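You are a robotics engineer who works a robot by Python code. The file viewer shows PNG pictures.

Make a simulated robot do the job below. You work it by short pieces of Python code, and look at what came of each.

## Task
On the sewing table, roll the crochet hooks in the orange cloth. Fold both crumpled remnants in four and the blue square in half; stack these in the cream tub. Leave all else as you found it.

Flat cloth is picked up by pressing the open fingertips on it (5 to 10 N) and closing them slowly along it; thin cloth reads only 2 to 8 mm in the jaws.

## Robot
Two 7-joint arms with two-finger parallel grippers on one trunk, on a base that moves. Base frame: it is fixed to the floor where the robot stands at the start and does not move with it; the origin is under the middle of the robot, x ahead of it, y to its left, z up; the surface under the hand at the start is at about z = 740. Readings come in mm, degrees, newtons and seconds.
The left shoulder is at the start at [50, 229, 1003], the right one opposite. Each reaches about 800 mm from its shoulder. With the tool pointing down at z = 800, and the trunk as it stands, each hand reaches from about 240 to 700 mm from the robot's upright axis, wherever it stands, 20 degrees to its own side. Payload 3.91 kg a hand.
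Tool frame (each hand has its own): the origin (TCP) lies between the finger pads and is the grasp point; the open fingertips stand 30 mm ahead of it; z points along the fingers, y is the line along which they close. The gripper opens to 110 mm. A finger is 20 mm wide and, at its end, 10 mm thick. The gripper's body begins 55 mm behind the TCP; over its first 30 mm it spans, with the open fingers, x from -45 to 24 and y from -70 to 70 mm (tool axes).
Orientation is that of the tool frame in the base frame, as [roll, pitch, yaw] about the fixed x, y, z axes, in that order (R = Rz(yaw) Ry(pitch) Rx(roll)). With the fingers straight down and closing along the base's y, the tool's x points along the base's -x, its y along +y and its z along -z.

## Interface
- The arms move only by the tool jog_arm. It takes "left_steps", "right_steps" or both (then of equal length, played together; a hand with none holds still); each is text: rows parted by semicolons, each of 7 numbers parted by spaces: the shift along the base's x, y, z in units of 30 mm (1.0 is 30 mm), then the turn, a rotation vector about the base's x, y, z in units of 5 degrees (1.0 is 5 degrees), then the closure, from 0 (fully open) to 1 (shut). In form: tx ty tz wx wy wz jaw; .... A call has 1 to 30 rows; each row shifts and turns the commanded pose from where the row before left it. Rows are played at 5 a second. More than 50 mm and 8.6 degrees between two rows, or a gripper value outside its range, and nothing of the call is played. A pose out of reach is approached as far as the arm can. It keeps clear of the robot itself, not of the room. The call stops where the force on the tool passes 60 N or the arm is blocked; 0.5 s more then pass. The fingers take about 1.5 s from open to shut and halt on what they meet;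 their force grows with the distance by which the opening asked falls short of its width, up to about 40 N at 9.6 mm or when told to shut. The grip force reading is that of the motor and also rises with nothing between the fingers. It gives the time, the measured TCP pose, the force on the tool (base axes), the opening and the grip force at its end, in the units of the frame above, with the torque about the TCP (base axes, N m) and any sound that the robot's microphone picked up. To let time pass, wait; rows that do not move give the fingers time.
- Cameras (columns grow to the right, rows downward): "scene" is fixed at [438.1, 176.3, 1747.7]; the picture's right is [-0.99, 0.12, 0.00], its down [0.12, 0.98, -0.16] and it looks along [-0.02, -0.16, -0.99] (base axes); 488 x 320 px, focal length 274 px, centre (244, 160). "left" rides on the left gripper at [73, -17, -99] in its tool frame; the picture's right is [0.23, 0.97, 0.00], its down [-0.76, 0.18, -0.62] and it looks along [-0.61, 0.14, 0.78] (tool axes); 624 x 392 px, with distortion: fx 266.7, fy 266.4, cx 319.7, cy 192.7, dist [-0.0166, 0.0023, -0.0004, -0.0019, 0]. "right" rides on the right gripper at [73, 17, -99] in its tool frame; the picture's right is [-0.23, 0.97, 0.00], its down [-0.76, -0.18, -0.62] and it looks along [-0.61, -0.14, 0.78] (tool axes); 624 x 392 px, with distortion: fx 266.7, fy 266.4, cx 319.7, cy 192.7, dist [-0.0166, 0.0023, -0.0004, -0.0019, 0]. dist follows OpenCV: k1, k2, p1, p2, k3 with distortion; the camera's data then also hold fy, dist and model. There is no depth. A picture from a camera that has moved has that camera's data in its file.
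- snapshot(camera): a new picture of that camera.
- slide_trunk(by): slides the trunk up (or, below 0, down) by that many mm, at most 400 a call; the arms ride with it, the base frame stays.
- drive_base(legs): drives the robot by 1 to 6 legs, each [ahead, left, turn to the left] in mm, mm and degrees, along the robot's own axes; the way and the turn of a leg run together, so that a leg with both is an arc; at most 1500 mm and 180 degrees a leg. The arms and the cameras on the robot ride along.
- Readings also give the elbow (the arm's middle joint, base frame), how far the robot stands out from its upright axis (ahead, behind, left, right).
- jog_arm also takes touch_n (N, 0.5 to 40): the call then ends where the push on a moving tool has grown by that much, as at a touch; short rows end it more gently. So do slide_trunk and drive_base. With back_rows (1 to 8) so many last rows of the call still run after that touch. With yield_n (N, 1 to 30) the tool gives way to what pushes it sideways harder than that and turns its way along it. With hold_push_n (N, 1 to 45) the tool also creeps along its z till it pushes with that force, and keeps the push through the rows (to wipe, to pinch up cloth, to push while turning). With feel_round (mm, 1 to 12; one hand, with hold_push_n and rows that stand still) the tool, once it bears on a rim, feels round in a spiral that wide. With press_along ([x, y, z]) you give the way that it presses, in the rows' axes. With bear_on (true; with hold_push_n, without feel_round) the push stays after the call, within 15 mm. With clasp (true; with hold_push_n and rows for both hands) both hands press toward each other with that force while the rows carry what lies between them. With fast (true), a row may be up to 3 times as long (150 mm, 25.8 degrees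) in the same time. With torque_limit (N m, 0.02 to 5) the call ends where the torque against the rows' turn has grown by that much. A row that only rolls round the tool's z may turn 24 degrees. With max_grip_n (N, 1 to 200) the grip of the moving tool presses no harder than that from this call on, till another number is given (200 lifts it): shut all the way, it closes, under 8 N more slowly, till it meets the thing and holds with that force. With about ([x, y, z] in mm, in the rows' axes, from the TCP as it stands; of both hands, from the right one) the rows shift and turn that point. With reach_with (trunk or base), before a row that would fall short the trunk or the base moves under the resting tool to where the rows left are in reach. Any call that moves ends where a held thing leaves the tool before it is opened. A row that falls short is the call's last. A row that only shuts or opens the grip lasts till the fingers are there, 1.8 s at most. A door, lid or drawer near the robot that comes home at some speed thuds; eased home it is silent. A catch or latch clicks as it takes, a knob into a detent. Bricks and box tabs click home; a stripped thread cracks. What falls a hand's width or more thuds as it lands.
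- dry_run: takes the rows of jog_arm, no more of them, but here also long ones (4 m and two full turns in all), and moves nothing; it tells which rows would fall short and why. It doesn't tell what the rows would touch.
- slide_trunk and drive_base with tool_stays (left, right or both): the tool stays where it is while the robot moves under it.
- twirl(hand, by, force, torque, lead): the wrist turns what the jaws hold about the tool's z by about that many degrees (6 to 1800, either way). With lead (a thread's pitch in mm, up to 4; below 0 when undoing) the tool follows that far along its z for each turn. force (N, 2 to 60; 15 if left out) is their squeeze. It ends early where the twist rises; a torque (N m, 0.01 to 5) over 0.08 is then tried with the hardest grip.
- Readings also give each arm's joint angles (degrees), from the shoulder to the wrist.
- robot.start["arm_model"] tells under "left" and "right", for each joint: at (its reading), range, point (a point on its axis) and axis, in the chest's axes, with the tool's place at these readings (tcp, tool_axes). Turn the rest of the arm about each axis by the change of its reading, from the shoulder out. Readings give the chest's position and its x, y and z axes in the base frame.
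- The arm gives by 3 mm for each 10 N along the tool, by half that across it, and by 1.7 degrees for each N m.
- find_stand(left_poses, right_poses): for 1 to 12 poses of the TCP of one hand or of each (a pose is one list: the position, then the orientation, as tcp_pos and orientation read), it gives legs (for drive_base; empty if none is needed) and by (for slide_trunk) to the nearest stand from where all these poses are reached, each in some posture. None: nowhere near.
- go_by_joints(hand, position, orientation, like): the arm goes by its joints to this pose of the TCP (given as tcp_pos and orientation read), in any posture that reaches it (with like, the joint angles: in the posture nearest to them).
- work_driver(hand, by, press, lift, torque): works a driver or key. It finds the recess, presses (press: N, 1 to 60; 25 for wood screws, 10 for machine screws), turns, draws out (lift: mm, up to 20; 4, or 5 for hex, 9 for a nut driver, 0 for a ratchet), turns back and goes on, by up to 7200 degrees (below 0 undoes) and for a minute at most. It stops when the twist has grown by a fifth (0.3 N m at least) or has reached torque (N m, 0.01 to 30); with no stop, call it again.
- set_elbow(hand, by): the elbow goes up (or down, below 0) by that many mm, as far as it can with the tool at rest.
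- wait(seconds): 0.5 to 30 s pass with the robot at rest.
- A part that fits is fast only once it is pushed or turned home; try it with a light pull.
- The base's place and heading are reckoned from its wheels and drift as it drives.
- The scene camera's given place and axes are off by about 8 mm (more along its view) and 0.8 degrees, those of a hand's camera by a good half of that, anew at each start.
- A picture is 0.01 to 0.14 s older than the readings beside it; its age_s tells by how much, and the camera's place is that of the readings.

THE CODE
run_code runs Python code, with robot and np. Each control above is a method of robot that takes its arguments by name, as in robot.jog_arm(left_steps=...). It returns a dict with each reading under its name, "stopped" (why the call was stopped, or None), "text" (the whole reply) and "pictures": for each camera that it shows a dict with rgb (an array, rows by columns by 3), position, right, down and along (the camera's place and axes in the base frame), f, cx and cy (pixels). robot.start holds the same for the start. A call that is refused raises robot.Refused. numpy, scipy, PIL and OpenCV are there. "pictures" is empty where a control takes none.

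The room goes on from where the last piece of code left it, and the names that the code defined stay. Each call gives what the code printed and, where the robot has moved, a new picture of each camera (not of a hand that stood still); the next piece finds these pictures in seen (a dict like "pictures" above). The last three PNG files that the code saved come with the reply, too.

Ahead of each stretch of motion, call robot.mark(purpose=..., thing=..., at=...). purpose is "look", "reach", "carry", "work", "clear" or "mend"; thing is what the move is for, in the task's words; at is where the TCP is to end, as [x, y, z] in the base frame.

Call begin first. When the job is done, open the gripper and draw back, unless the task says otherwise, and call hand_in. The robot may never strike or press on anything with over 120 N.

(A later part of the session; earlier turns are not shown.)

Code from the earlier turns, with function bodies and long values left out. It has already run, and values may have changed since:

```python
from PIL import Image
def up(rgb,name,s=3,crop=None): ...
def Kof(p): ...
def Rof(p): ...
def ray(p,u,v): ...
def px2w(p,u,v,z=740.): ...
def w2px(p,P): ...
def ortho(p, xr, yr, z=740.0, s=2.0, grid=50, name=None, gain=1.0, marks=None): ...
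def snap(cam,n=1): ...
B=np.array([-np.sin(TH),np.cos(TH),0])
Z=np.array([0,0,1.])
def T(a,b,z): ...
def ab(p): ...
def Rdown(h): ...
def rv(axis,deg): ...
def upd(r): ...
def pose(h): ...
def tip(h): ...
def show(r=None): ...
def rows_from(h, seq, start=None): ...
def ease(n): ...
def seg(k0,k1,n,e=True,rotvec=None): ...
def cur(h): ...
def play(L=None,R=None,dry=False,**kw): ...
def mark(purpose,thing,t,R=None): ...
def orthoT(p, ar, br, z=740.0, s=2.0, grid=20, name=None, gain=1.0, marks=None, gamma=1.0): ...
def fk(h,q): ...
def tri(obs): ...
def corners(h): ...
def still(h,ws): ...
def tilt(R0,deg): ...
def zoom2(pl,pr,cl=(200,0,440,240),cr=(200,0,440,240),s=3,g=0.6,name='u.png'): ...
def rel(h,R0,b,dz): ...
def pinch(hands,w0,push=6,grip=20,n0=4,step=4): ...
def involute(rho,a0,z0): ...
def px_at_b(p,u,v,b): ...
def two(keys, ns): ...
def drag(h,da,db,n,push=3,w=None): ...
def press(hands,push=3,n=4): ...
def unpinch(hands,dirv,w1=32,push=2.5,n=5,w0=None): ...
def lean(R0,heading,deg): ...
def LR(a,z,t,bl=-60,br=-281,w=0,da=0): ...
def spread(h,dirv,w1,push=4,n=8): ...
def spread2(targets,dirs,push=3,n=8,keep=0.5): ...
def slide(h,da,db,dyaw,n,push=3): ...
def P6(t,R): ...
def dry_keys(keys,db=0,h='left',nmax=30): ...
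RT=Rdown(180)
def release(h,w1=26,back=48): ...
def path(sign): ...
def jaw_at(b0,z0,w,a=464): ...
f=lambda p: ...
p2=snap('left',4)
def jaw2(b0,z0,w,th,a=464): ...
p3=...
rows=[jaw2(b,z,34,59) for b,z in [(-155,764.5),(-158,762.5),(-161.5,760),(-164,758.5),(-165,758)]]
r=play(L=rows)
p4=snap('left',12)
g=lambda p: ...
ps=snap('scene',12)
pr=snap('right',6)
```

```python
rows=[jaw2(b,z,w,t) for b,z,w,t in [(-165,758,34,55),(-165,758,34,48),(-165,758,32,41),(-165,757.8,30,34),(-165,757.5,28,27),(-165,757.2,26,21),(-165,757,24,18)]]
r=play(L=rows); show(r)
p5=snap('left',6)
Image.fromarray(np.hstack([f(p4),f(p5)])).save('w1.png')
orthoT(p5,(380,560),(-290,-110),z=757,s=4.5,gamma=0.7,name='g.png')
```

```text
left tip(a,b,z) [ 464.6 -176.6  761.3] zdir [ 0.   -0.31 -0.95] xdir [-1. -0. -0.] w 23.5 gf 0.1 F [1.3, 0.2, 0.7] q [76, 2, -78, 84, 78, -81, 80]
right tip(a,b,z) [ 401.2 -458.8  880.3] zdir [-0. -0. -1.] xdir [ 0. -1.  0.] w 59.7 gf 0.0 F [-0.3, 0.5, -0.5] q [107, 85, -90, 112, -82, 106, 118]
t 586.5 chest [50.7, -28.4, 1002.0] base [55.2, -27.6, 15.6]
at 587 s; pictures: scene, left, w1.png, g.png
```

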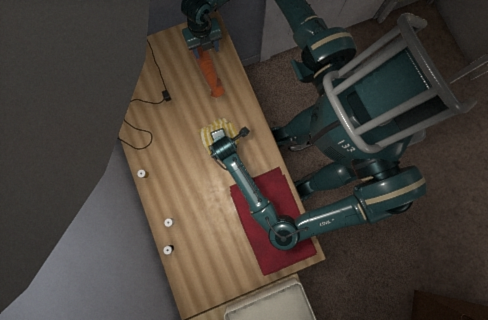

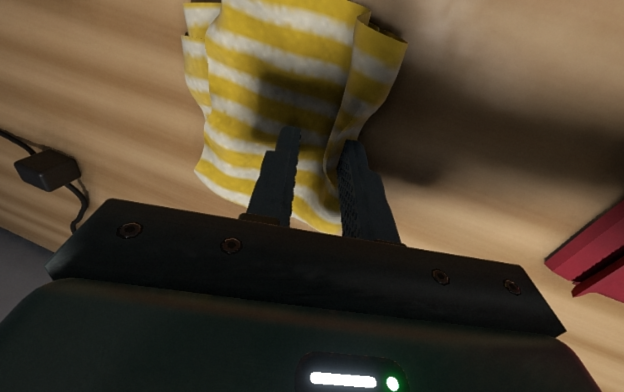

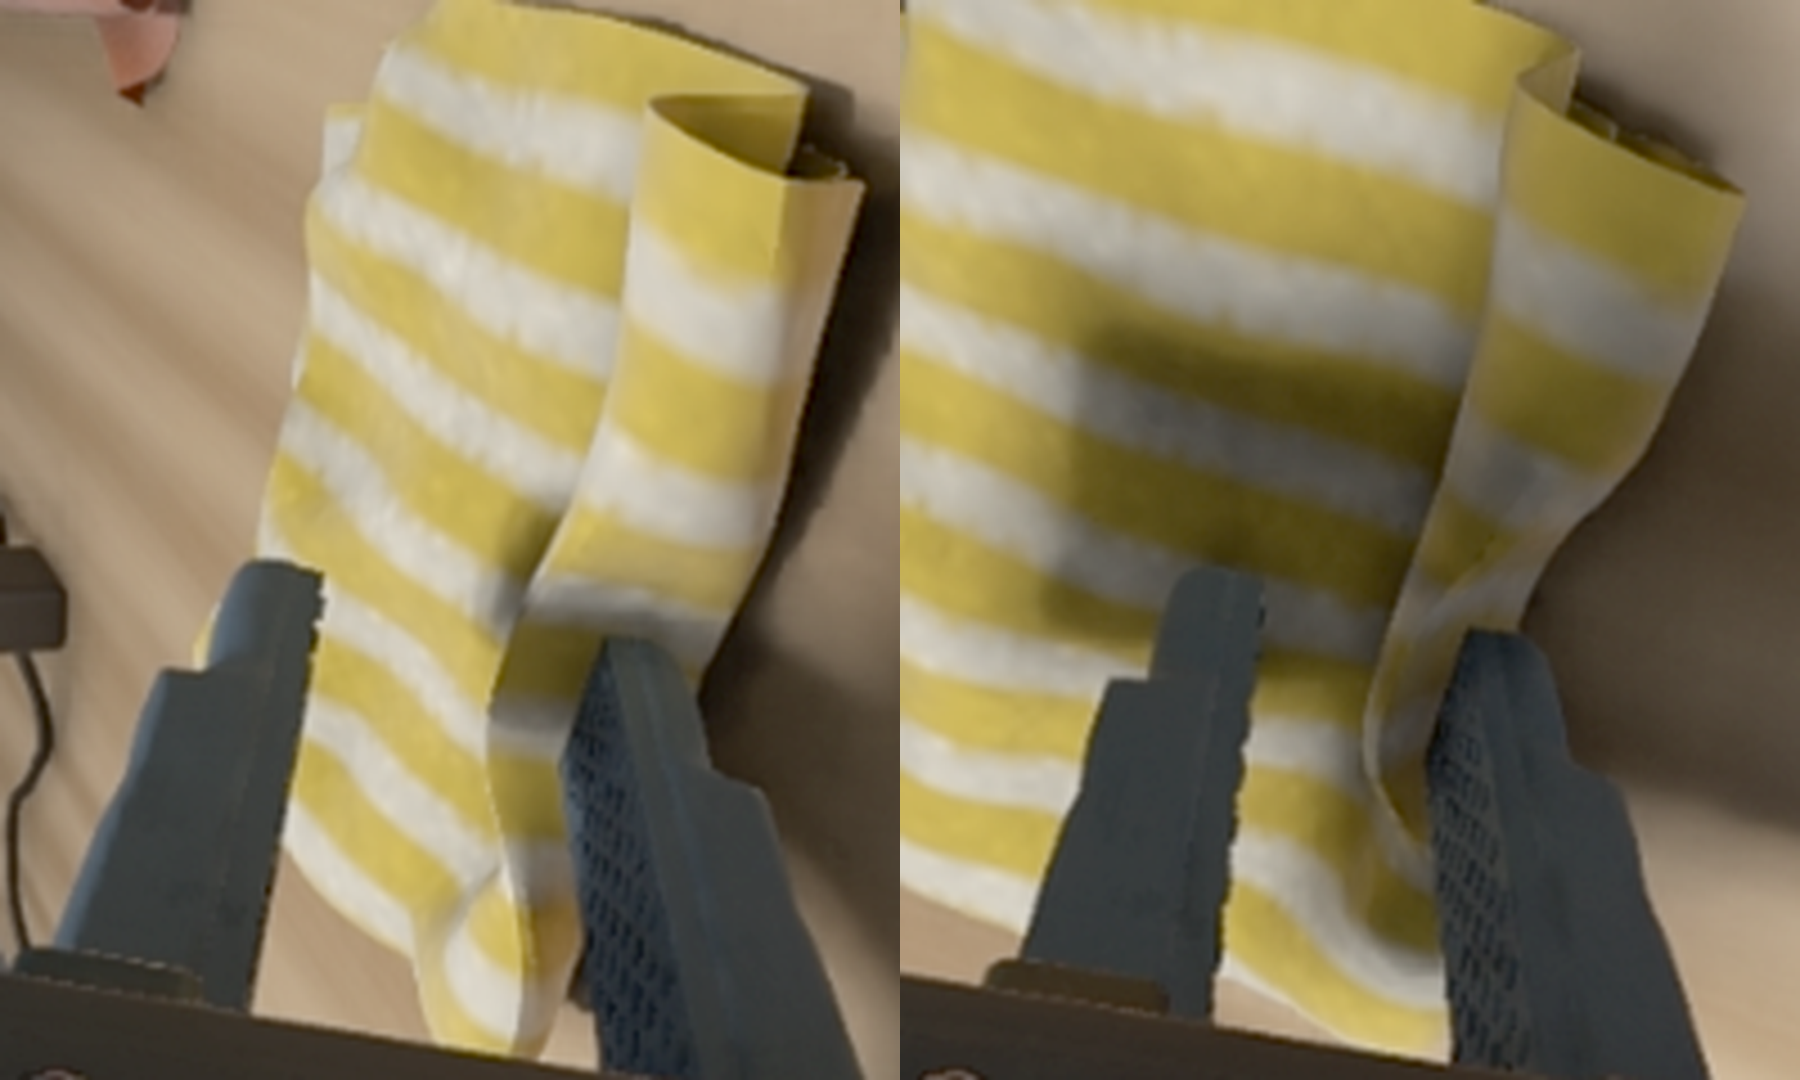

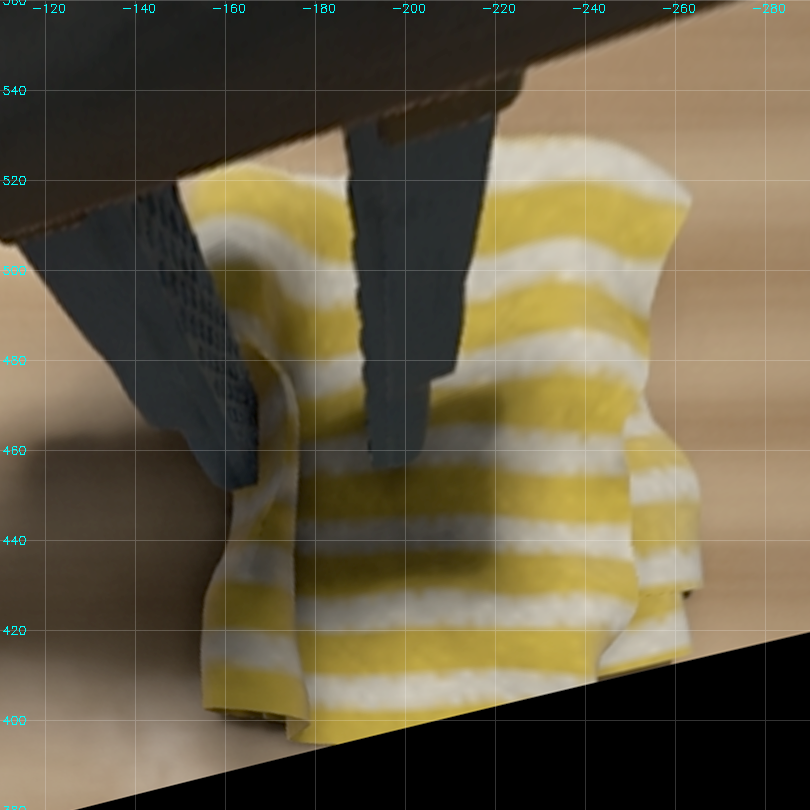

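```python
rows=[jaw2(-165,756.6,20,15),jaw2(-165,756.2,16,12),jaw2(-165,756,12,10)]
RY=lean(RT,-90,10)
rows+=[(jaw2(-165,756,w,10)[0],RY,0) for w in (8,4,3,3,3)]
r=play(L=rows,max_grip_n=25); show(r)
p6=snap('left',6)
Image.fromarray(np.hstack([f(p5),f(p6)])).save('w1.png')
```

```text
left tip(a,b,z) [ 463.5 -166.   755.3] zdir [-0.   -0.17 -0.99] xdir [-1.    0.01  0.  ] w 1.7 gf 24.2 F [0.6, -0.2, 0.4] q [78, -2, -81, 81, 78, -87, 80]
right tip(a,b,z) [ 401.1 -458.7  880.3] zdir [-0. -0. -1.] xdir [ 0. -1.  0.] w 59.7 gf 0.0 F [-0.4, 0.6, -0.5] q [107, 85, -90, 112, -82, 106, 118]
t 588.6 chest [50.7, -28.3, 1002.0] base [55.2, -27.6, 15.6]
at 589 s; pictures: scene, left, w1.png
```

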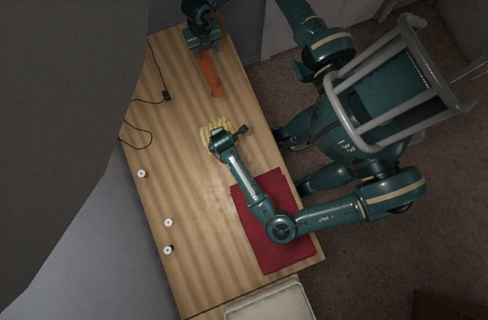

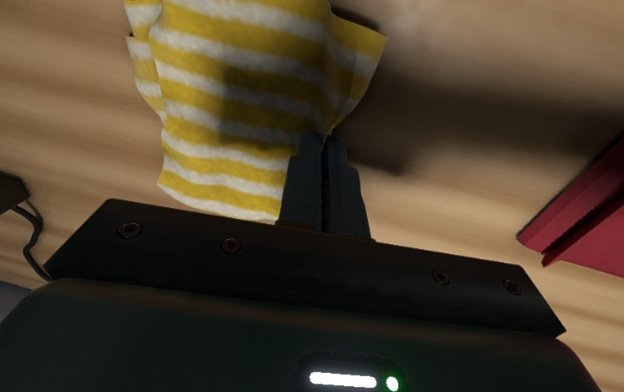

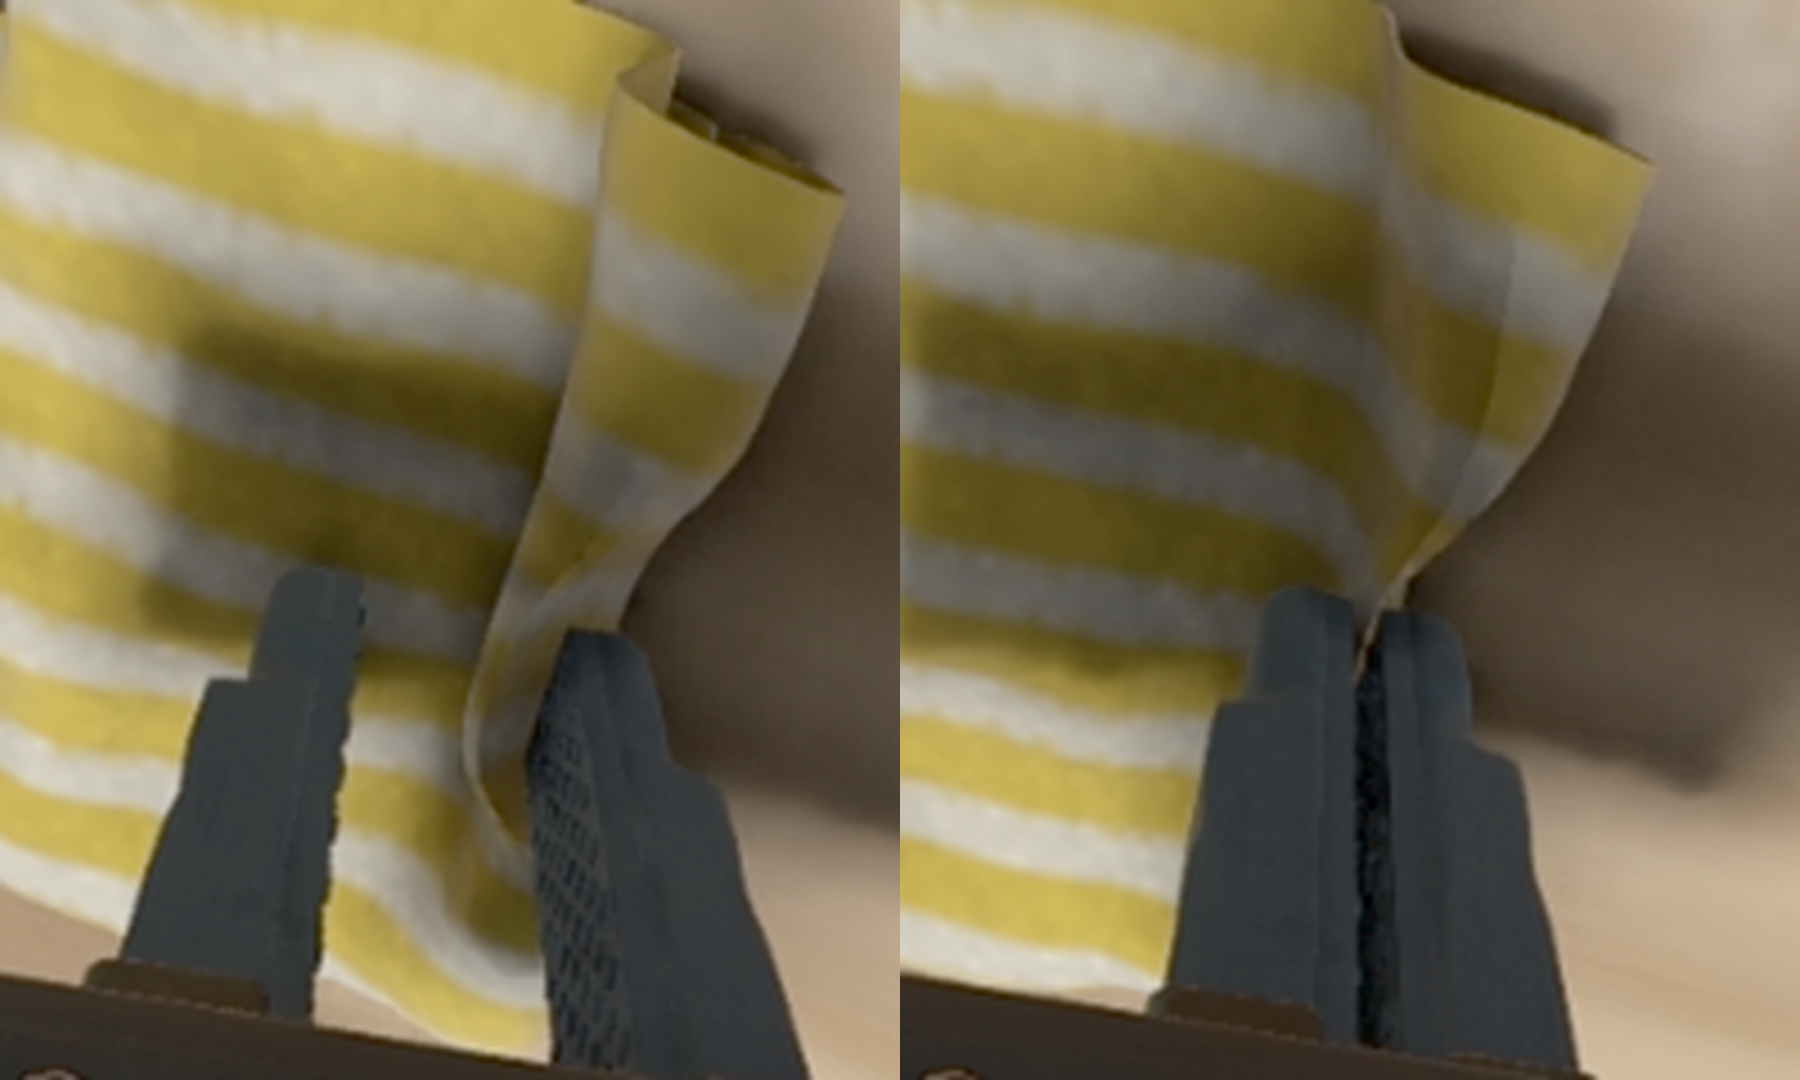

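```python
k1=(T(464,-178,805),lean(RT,-90,10),0); k2=(T(464,-178,895),lean(RT,-90,2),0)
mark('carry','yellow remnant',T(513,508,770),lean(Rdown(0),90,40))
r=play(L=seg(cur('left'),k1,4,e=False)+seg(k1,k2,7)); show(r)
pl=snap('left',3); pr=snap('right',3); ps=snap('scene',4)
Image.fromarray((255*(pl['rgb'][:260,150:500]/255.)**0.7).astype(np.uint8)).resize((1400,1040),Image.LANCZOS).save('w1.png')
orthoT(ps,(360,580),(-300,-60),z=830,s=3.5,name='s.png',gamma=0.8)
```

```text
left tip(a,b,z) [ 463.7 -178.   895.7] zdir [ 0.   -0.04 -1.  ] xdir [-1. -0. -0.] w 1.7 gf 24.2 F [0.3, -0.1, -0.1] q [98, -11, -78, 67, 94, -100, 79]
right tip(a,b,z) [ 401.2 -458.5  880.4] zdir [-0. -0. -1.] xdir [ 0. -1.  0.] w 59.7 gf 0.1 F [0.2, 0.2, -0.6] q [107, 85, -90, 112, -82, 106, 118]
t 591.2 chest [50.7, -28.2, 1002.5] base [55.2, -27.6, 15.6]
at 592 s; pictures: scene, left, w1.png, s.png
```

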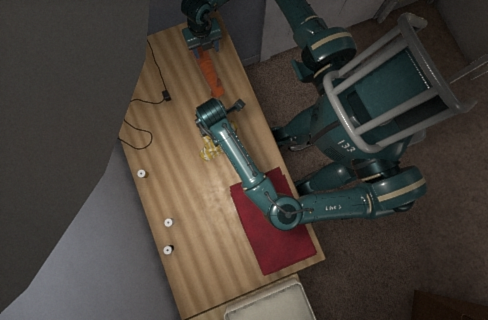

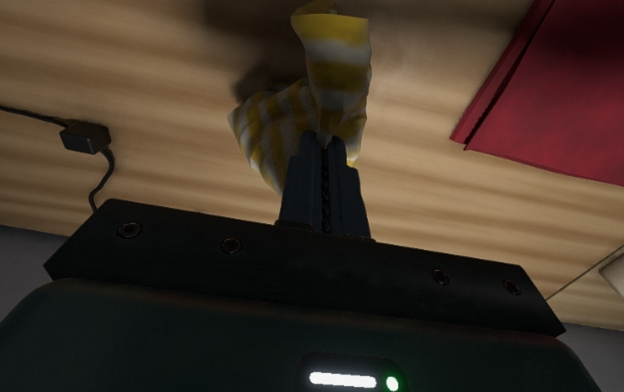

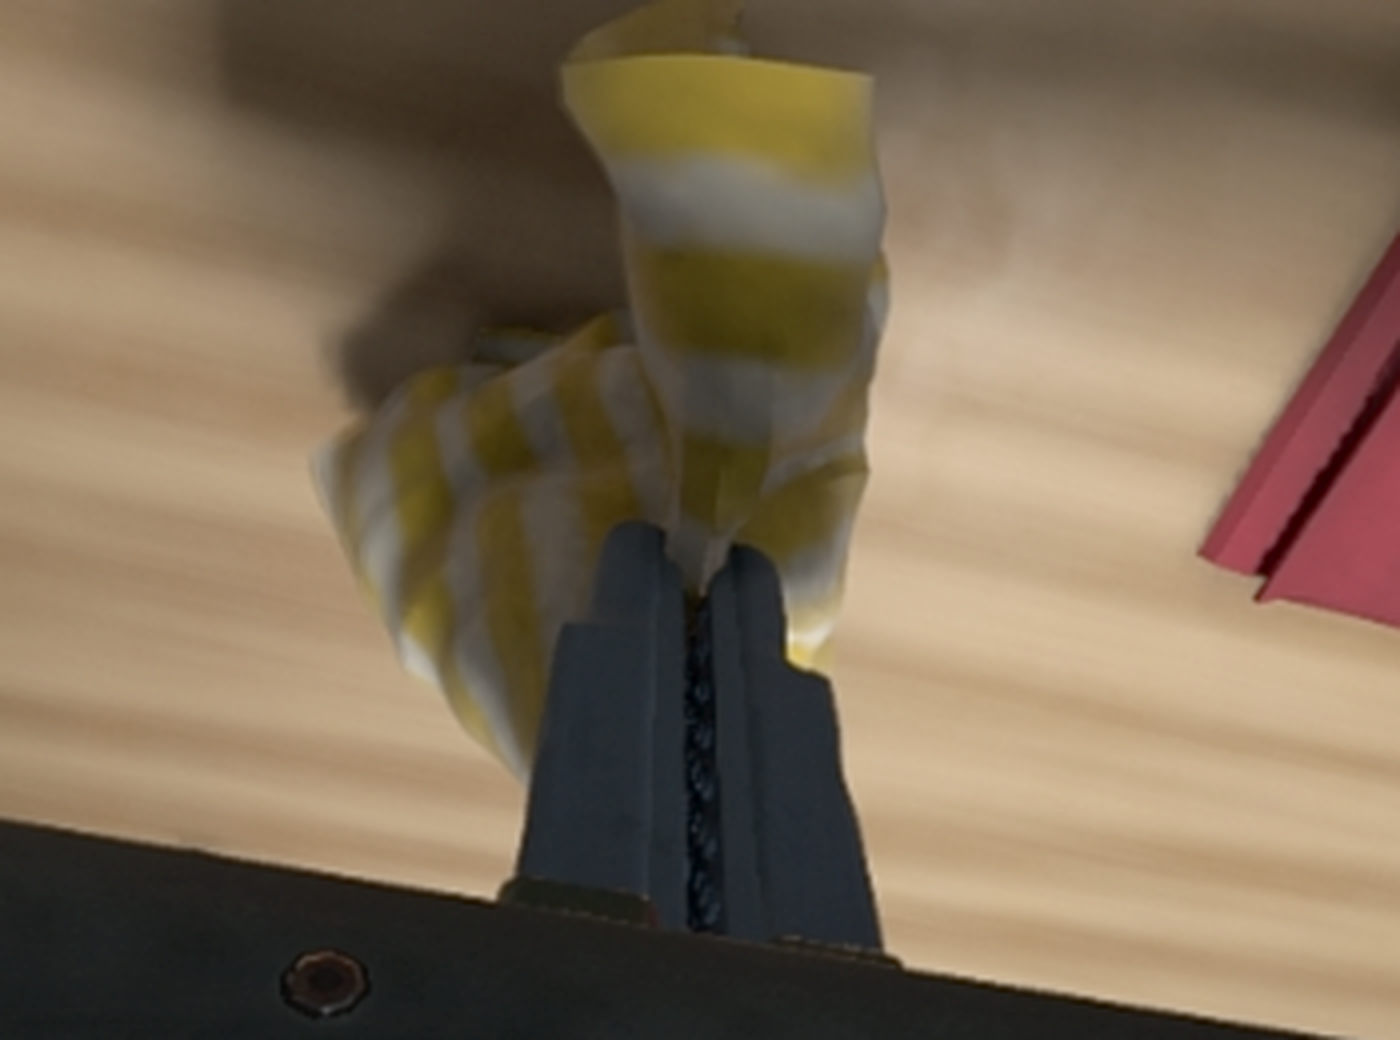

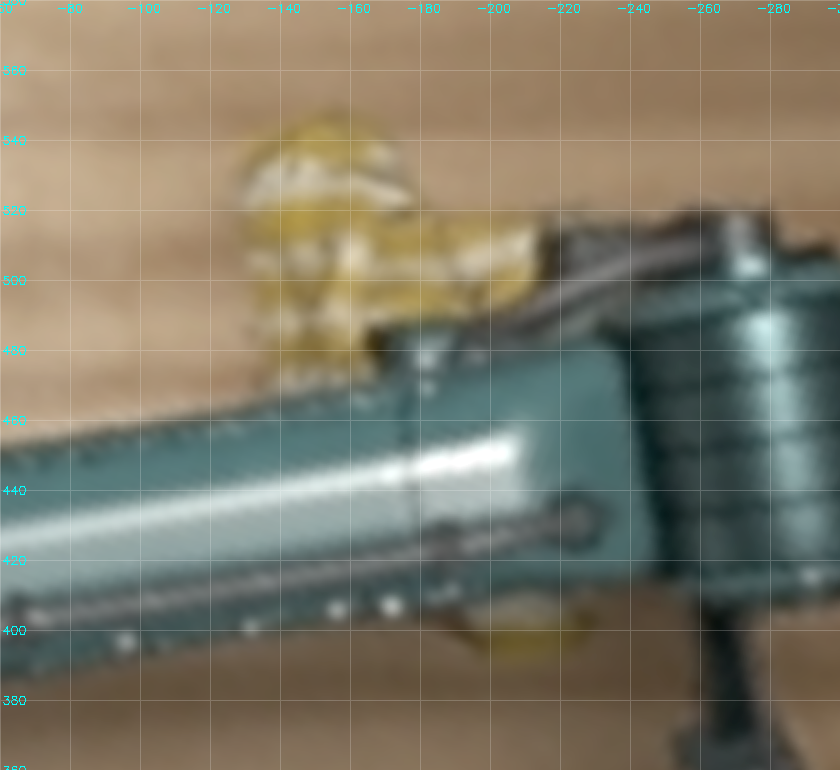

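```python
pl=snap('left',10); ps=snap('scene',10)
Image.fromarray((255*np.clip(pl['rgb'][:220,210:400]/130.,0,1)**0.8).astype(np.uint8)).resize((950,1100),Image.LANCZOS).save('w1.png')
Image.fromarray(ps['rgb'][90:180,180:260]).resize((960,1080),Image.LANCZOS).save('s.png')
Image.fromarray((255*(pr['rgb']/255.)**0.7).astype(np.uint8)).resize((1248,784),Image.LANCZOS).save('w2.png')
print(ab(np.array(ps['position'])), ab(np.array(pl['position'])))
```

```text
[ 469.09342374   54.44868968 1747.7       ] [ 390.93000508 -191.85575604 1023.5       ]
at 592 s; pictures: w1.png, s.png, w2.png
```

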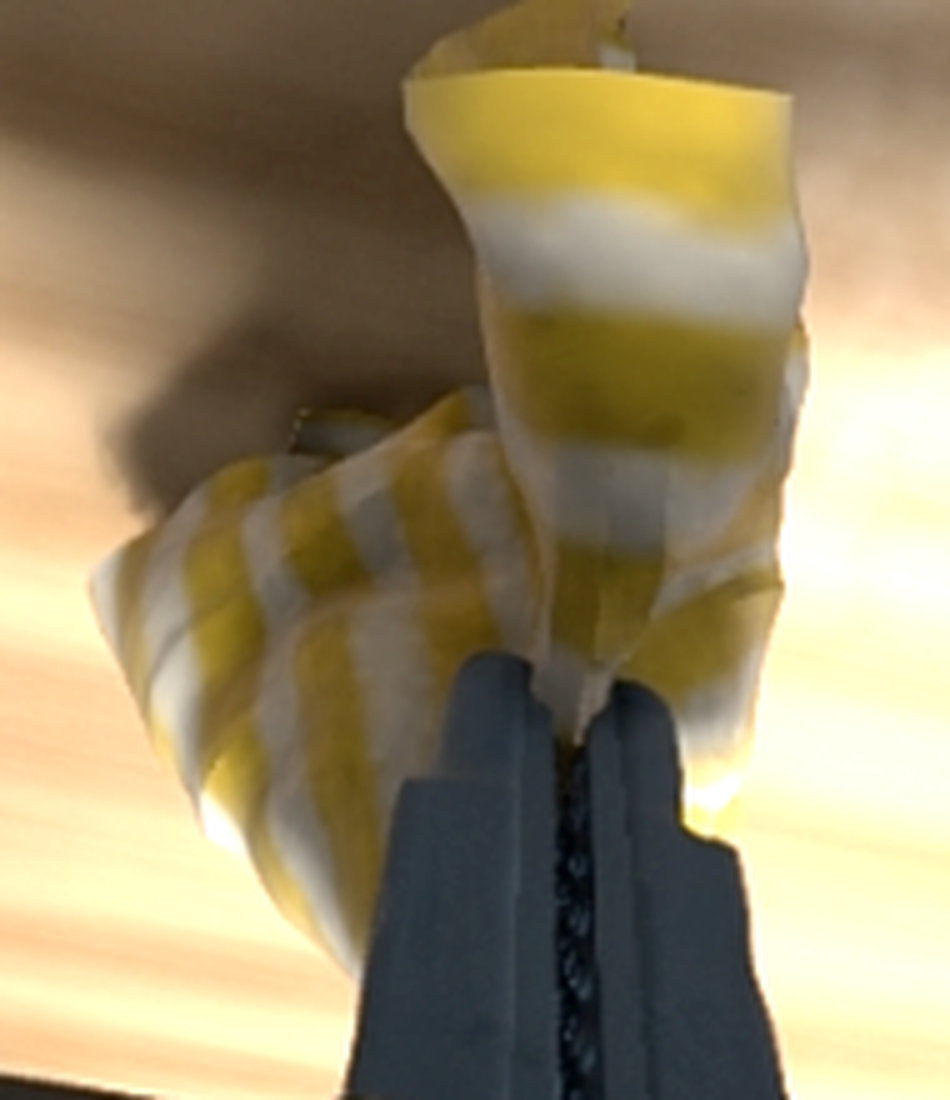

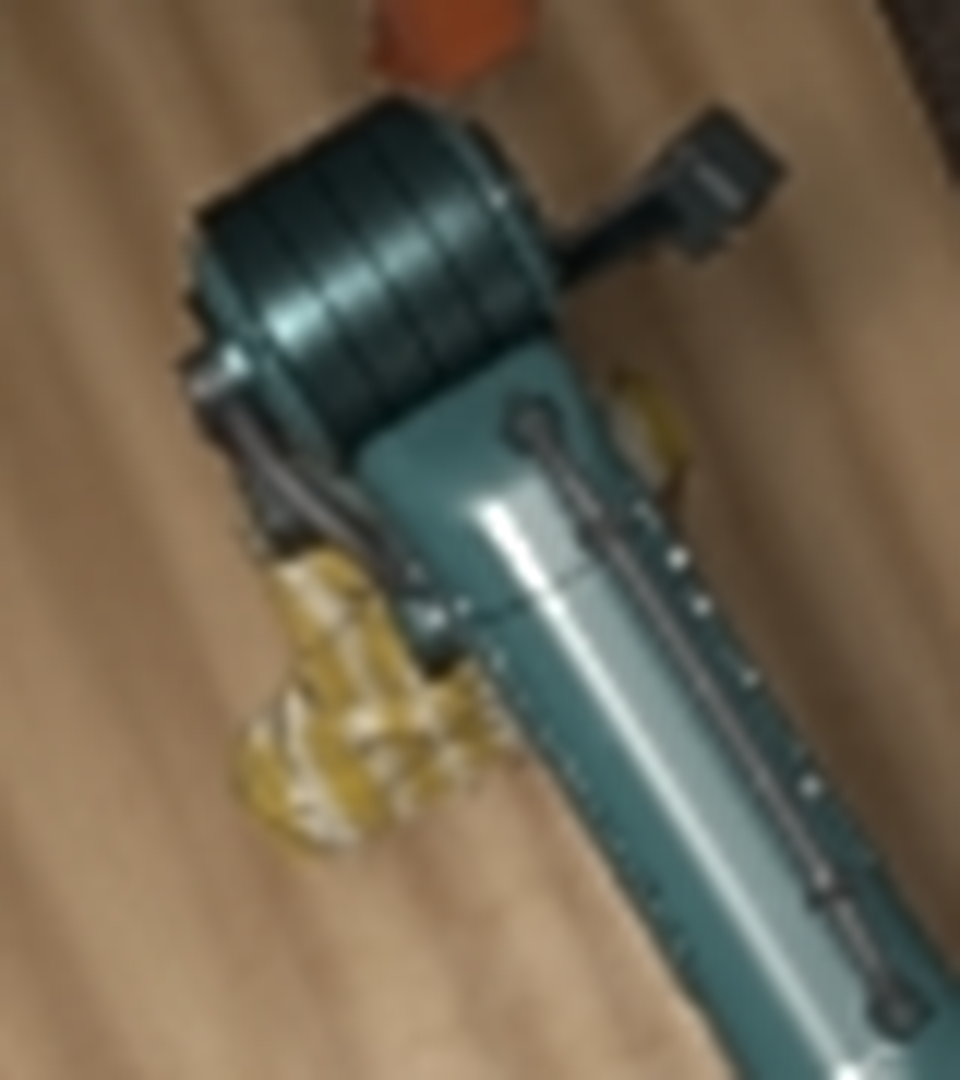

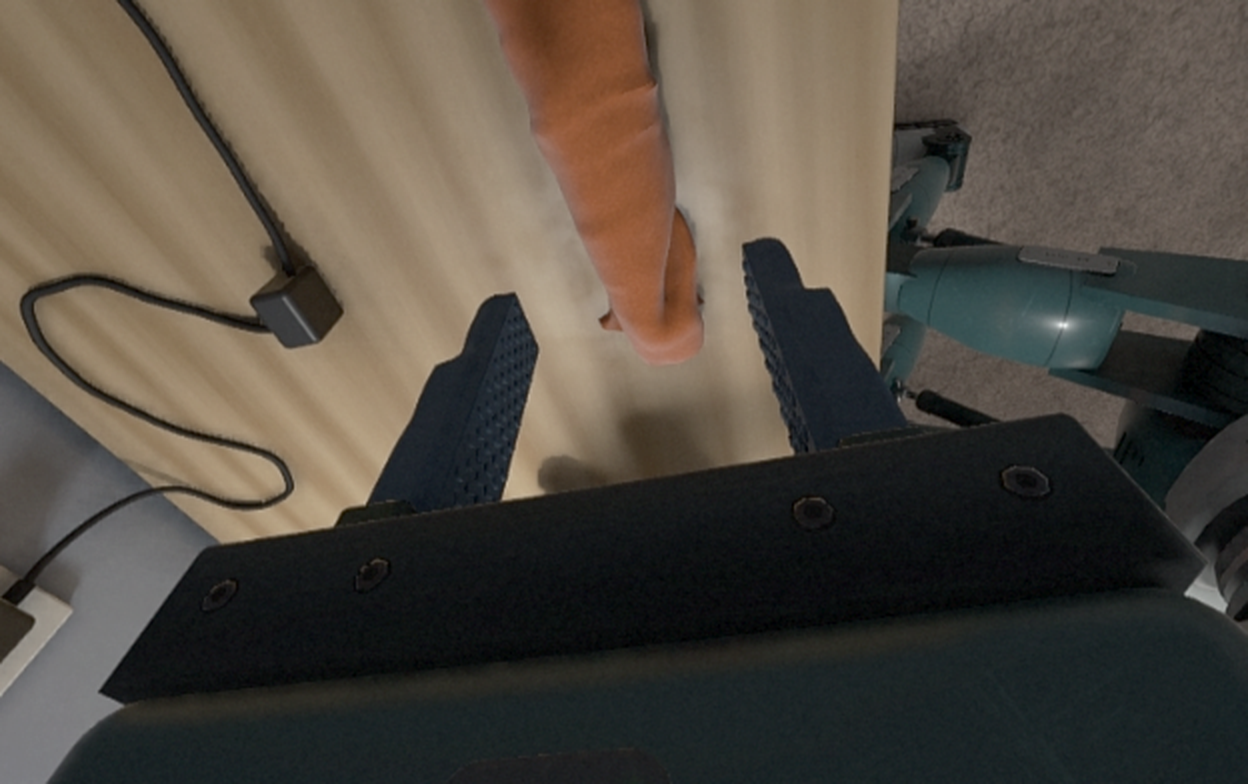

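```python
from scipy.interpolate import PchipInterpolator
R0=Rdown(0)
S=[0,0.25,0.5,0.75,1.0]
P=PchipInterpolator(S,np.array([[464,-178,896],[485,30,945],[503,280,968],[511,500,962],[513,618,925]]))
H=PchipInterpolator(S,[180,228,280,330,360]); LN=PchipInterpolator(S,[-2,0,4,14,36]); TL=PchipInterpolator(S,[0,8,12,8,0])
n=30; ss=np.arange(1,n+1)/n; ss=0.65*ss+0.35*(ss*ss*(3-2*ss))
rows=[(T(*P(s)),lean(tilt(Rdown(float(H(s))),float(TL(s))),90,float(LN(s))),0) for s in ss]
pp=[cur('left')]+rows
print(max(np.linalg.norm((pp[i+1][0]-30*pp[i+1][1].apply([0,0,1]))-(pp[i][0]-30*pp[i][1].apply([0,0,1]))) for i in range(n)), max(np.degrees((pp[i+1][1]*pp[i][1].inv()).magnitude()) for i in range(n)))
r=play(L=rows,dry=True)
```

```text
39.93174054724152 8.264083586168116
every row is in reach
at 592 s; pictures: scene
```

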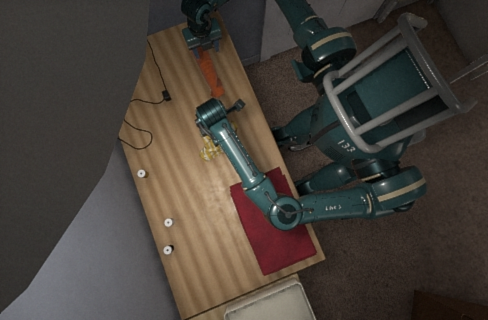

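```python
r=play(L=rows); show(r)
pl=snap('left',4); PT1=pl
Image.fromarray((255*(pl['rgb']/255.)**0.6).astype(np.uint8)).resize((1248,784),Image.LANCZOS).save('w1.png')
orthoT(pl,(370,690),(400,740),z=752,s=3,name='g.png',gamma=0.7)
```

```text
left tip(a,b,z) [513.  617.7 924.7] zdir [ 0.    0.58 -0.81] xdir [1. 0. 0.] w 1.7 gf 24.5 F [-1.0, -1.1, -1.0] q [107, 68, -95, 68, 56, -100, 173]
right tip(a,b,z) [ 401.1 -458.7  880.3] zdir [-0. -0. -1.] xdir [ 0. -1.  0.] w 59.7 gf 0.1 F [0.2, 0.4, -0.5] q [107, 85, -90, 112, -82, 106, 118]
t 598.3 chest [50.9, -28.4, 1002.6] base [55.2, -27.6, 15.6]
at 599 s; pictures: scene, left, w1.png, g.png
```

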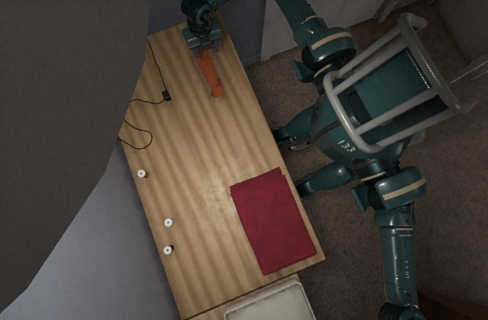

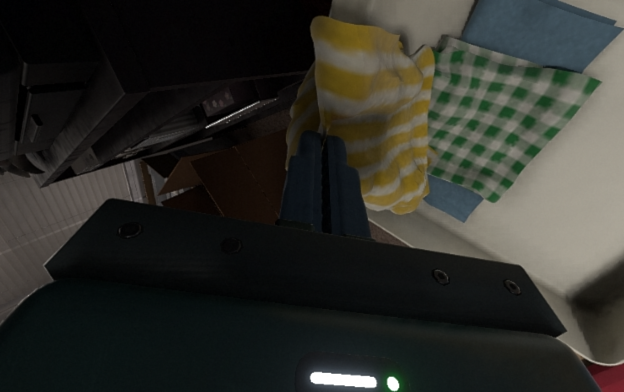

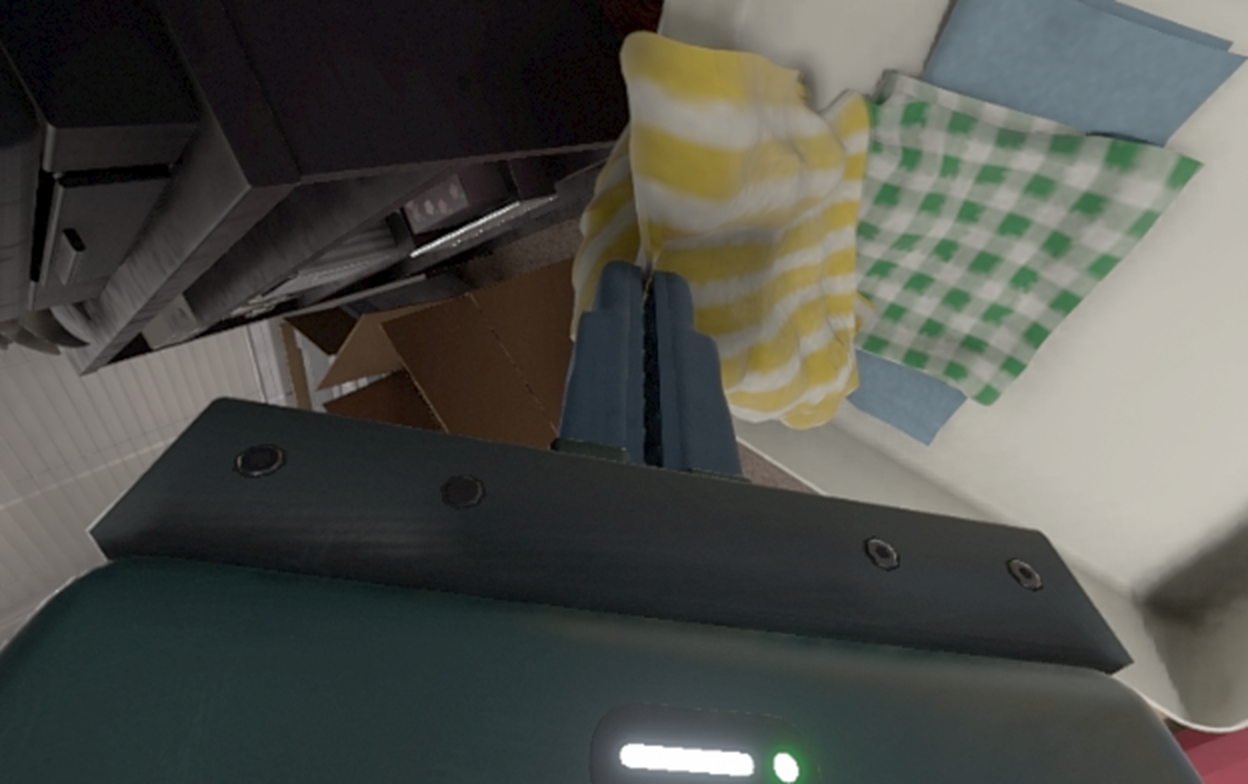

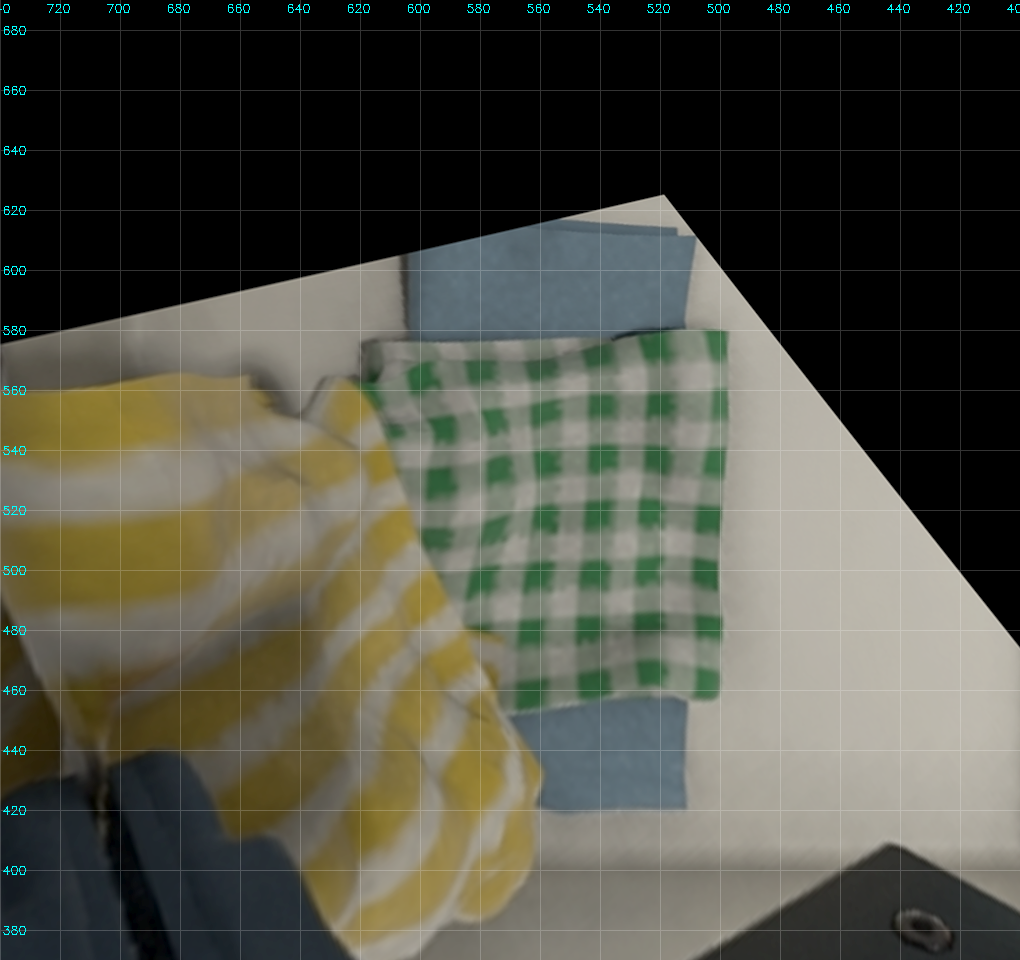

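```python
R0=Rdown(359)
K=[((T(515,662,910),lean(R0,90,53),0),6),((T(515,664,888),lean(R0,90,56),0),2),((T(515,650,874),lean(R0,90,56),0),2),((T(515,597,850),lean(R0,90,55),0),7)]
K2=[((T(515,552,824),lean(R0,90,52),0),3),((T(515,524,793),lean(R0,90,47),0),3),((T(515,503,768),lean(R0,90,40),0),3)]
txt=dry_keys(K+K2); print(txt)
if 'every row' in txt:
    rows=[];k=cur('left')
    for k1,n in K: rows+=seg(k,k1,n,e=False); k=k1
    r=play(L=rows); show(r)
    pl=snap('left',4); PT2=pl
    Image.fromarray((255*(pl['rgb']/255.)**0.6).astype(np.uint8)).resize((1248,784),Image.LANCZOS).save('w1.png')
    orthoT(pl,(390,640),(480,740),z=756,s=3.6,name='g.png',gamma=0.65)
```

```text
every row is in reach
left tip(a,b,z) [515.1 596.6 849.9] zdir [ 0.    0.82 -0.57] xdir [ 1.   -0.01 -0.01] w 1.7 gf 23.9 F [-0.9, -1.6, -0.9] q [49, 60, -35, 83, 11, -107, 172]
right tip(a,b,z) [ 401.3 -458.7  880.4] zdir [-0. -0. -1.] xdir [ 0. -1.  0.] w 59.7 gf 0.1 F [0.1, 0.2, -0.5] q [108, 85, -90, 112, -82, 106, 118]
t 602.9 chest [50.8, -28.4, 1002.3] base [55.2, -27.6, 15.6]
at 603 s; pictures: scene, left, w1.png, g.png
```

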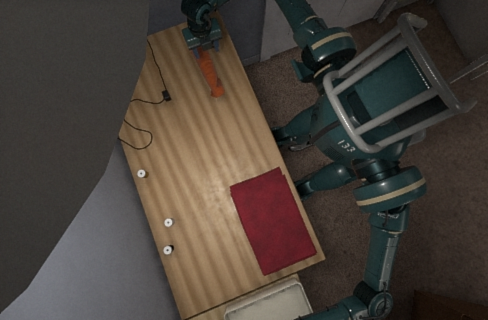

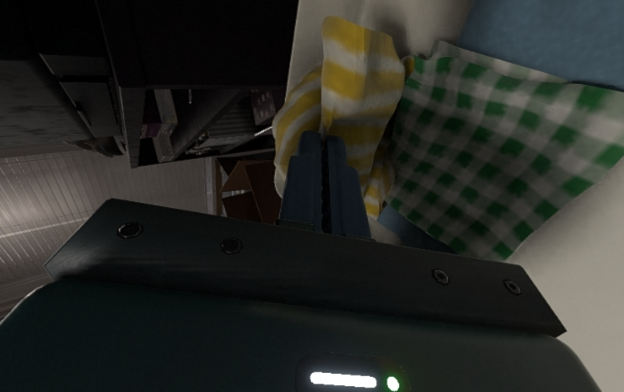

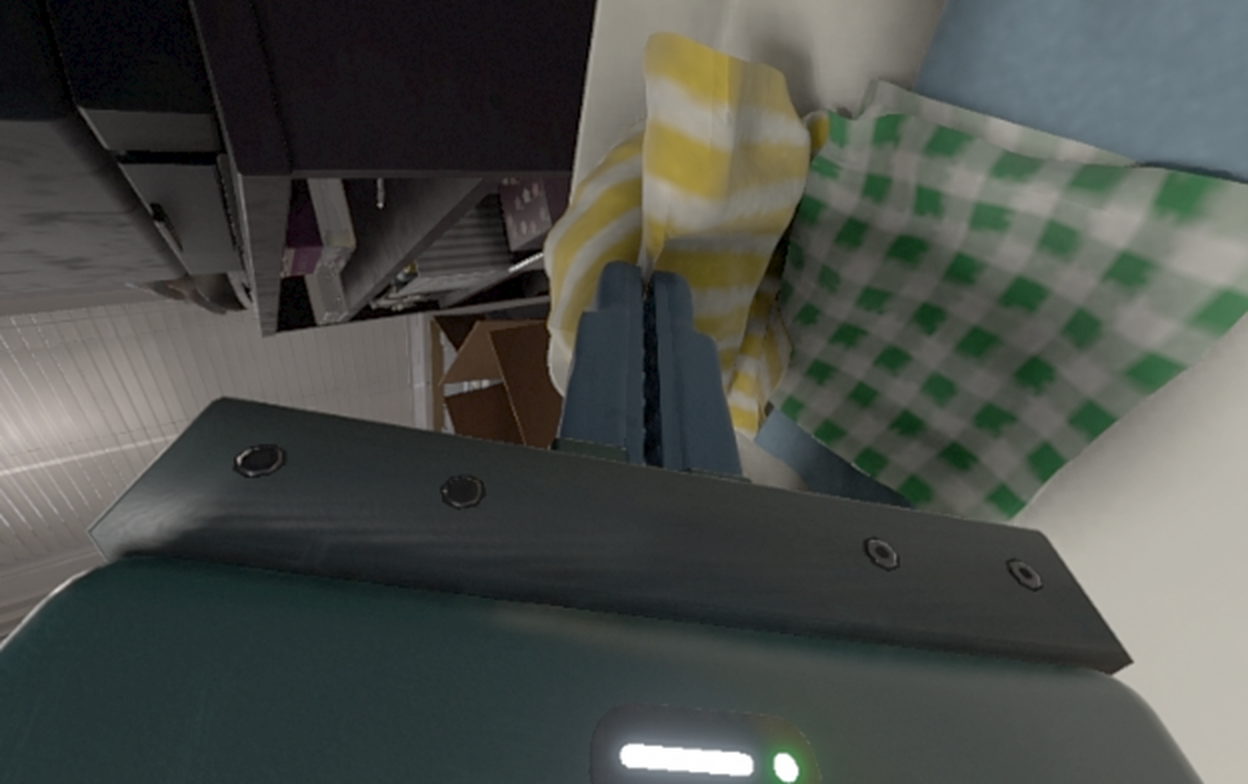

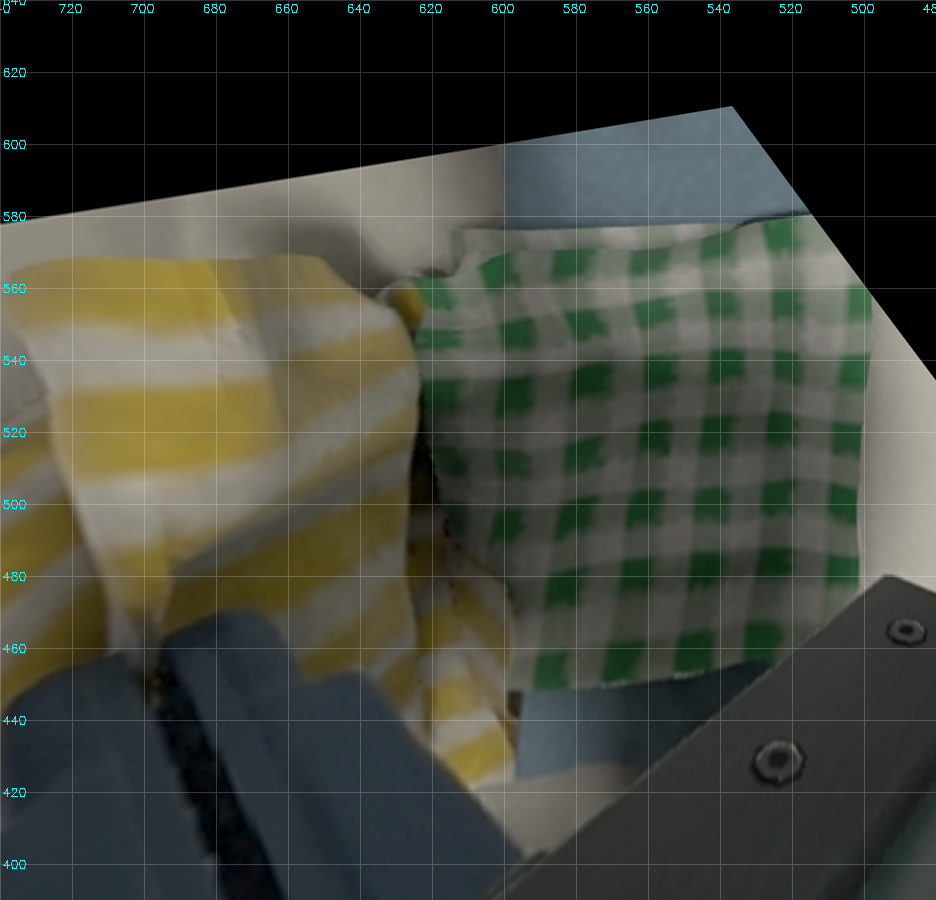

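```python
pl=snap('left',14)
Image.fromarray((255*np.clip(pl['rgb'][10:240,260:450]/140.,0,1)**0.6).astype(np.uint8)).resize((950,1150),Image.LANCZOS).save('w1.png')
Image.fromarray((255*np.clip(PT1['rgb'][10:240,270:460]/150.,0,1)**0.6).astype(np.uint8)).resize((950,1150),Image.LANCZOS).save('w2.png')
print(ab(np.array(pl['position'])),ab(np.array(PT1['position'])))
```

```text
[588.39668153 498.5063241  935.8       ] [ 586.4676489   555.12194767 1038.5       ]
at 603 s; pictures: w1.png, w2.png
```

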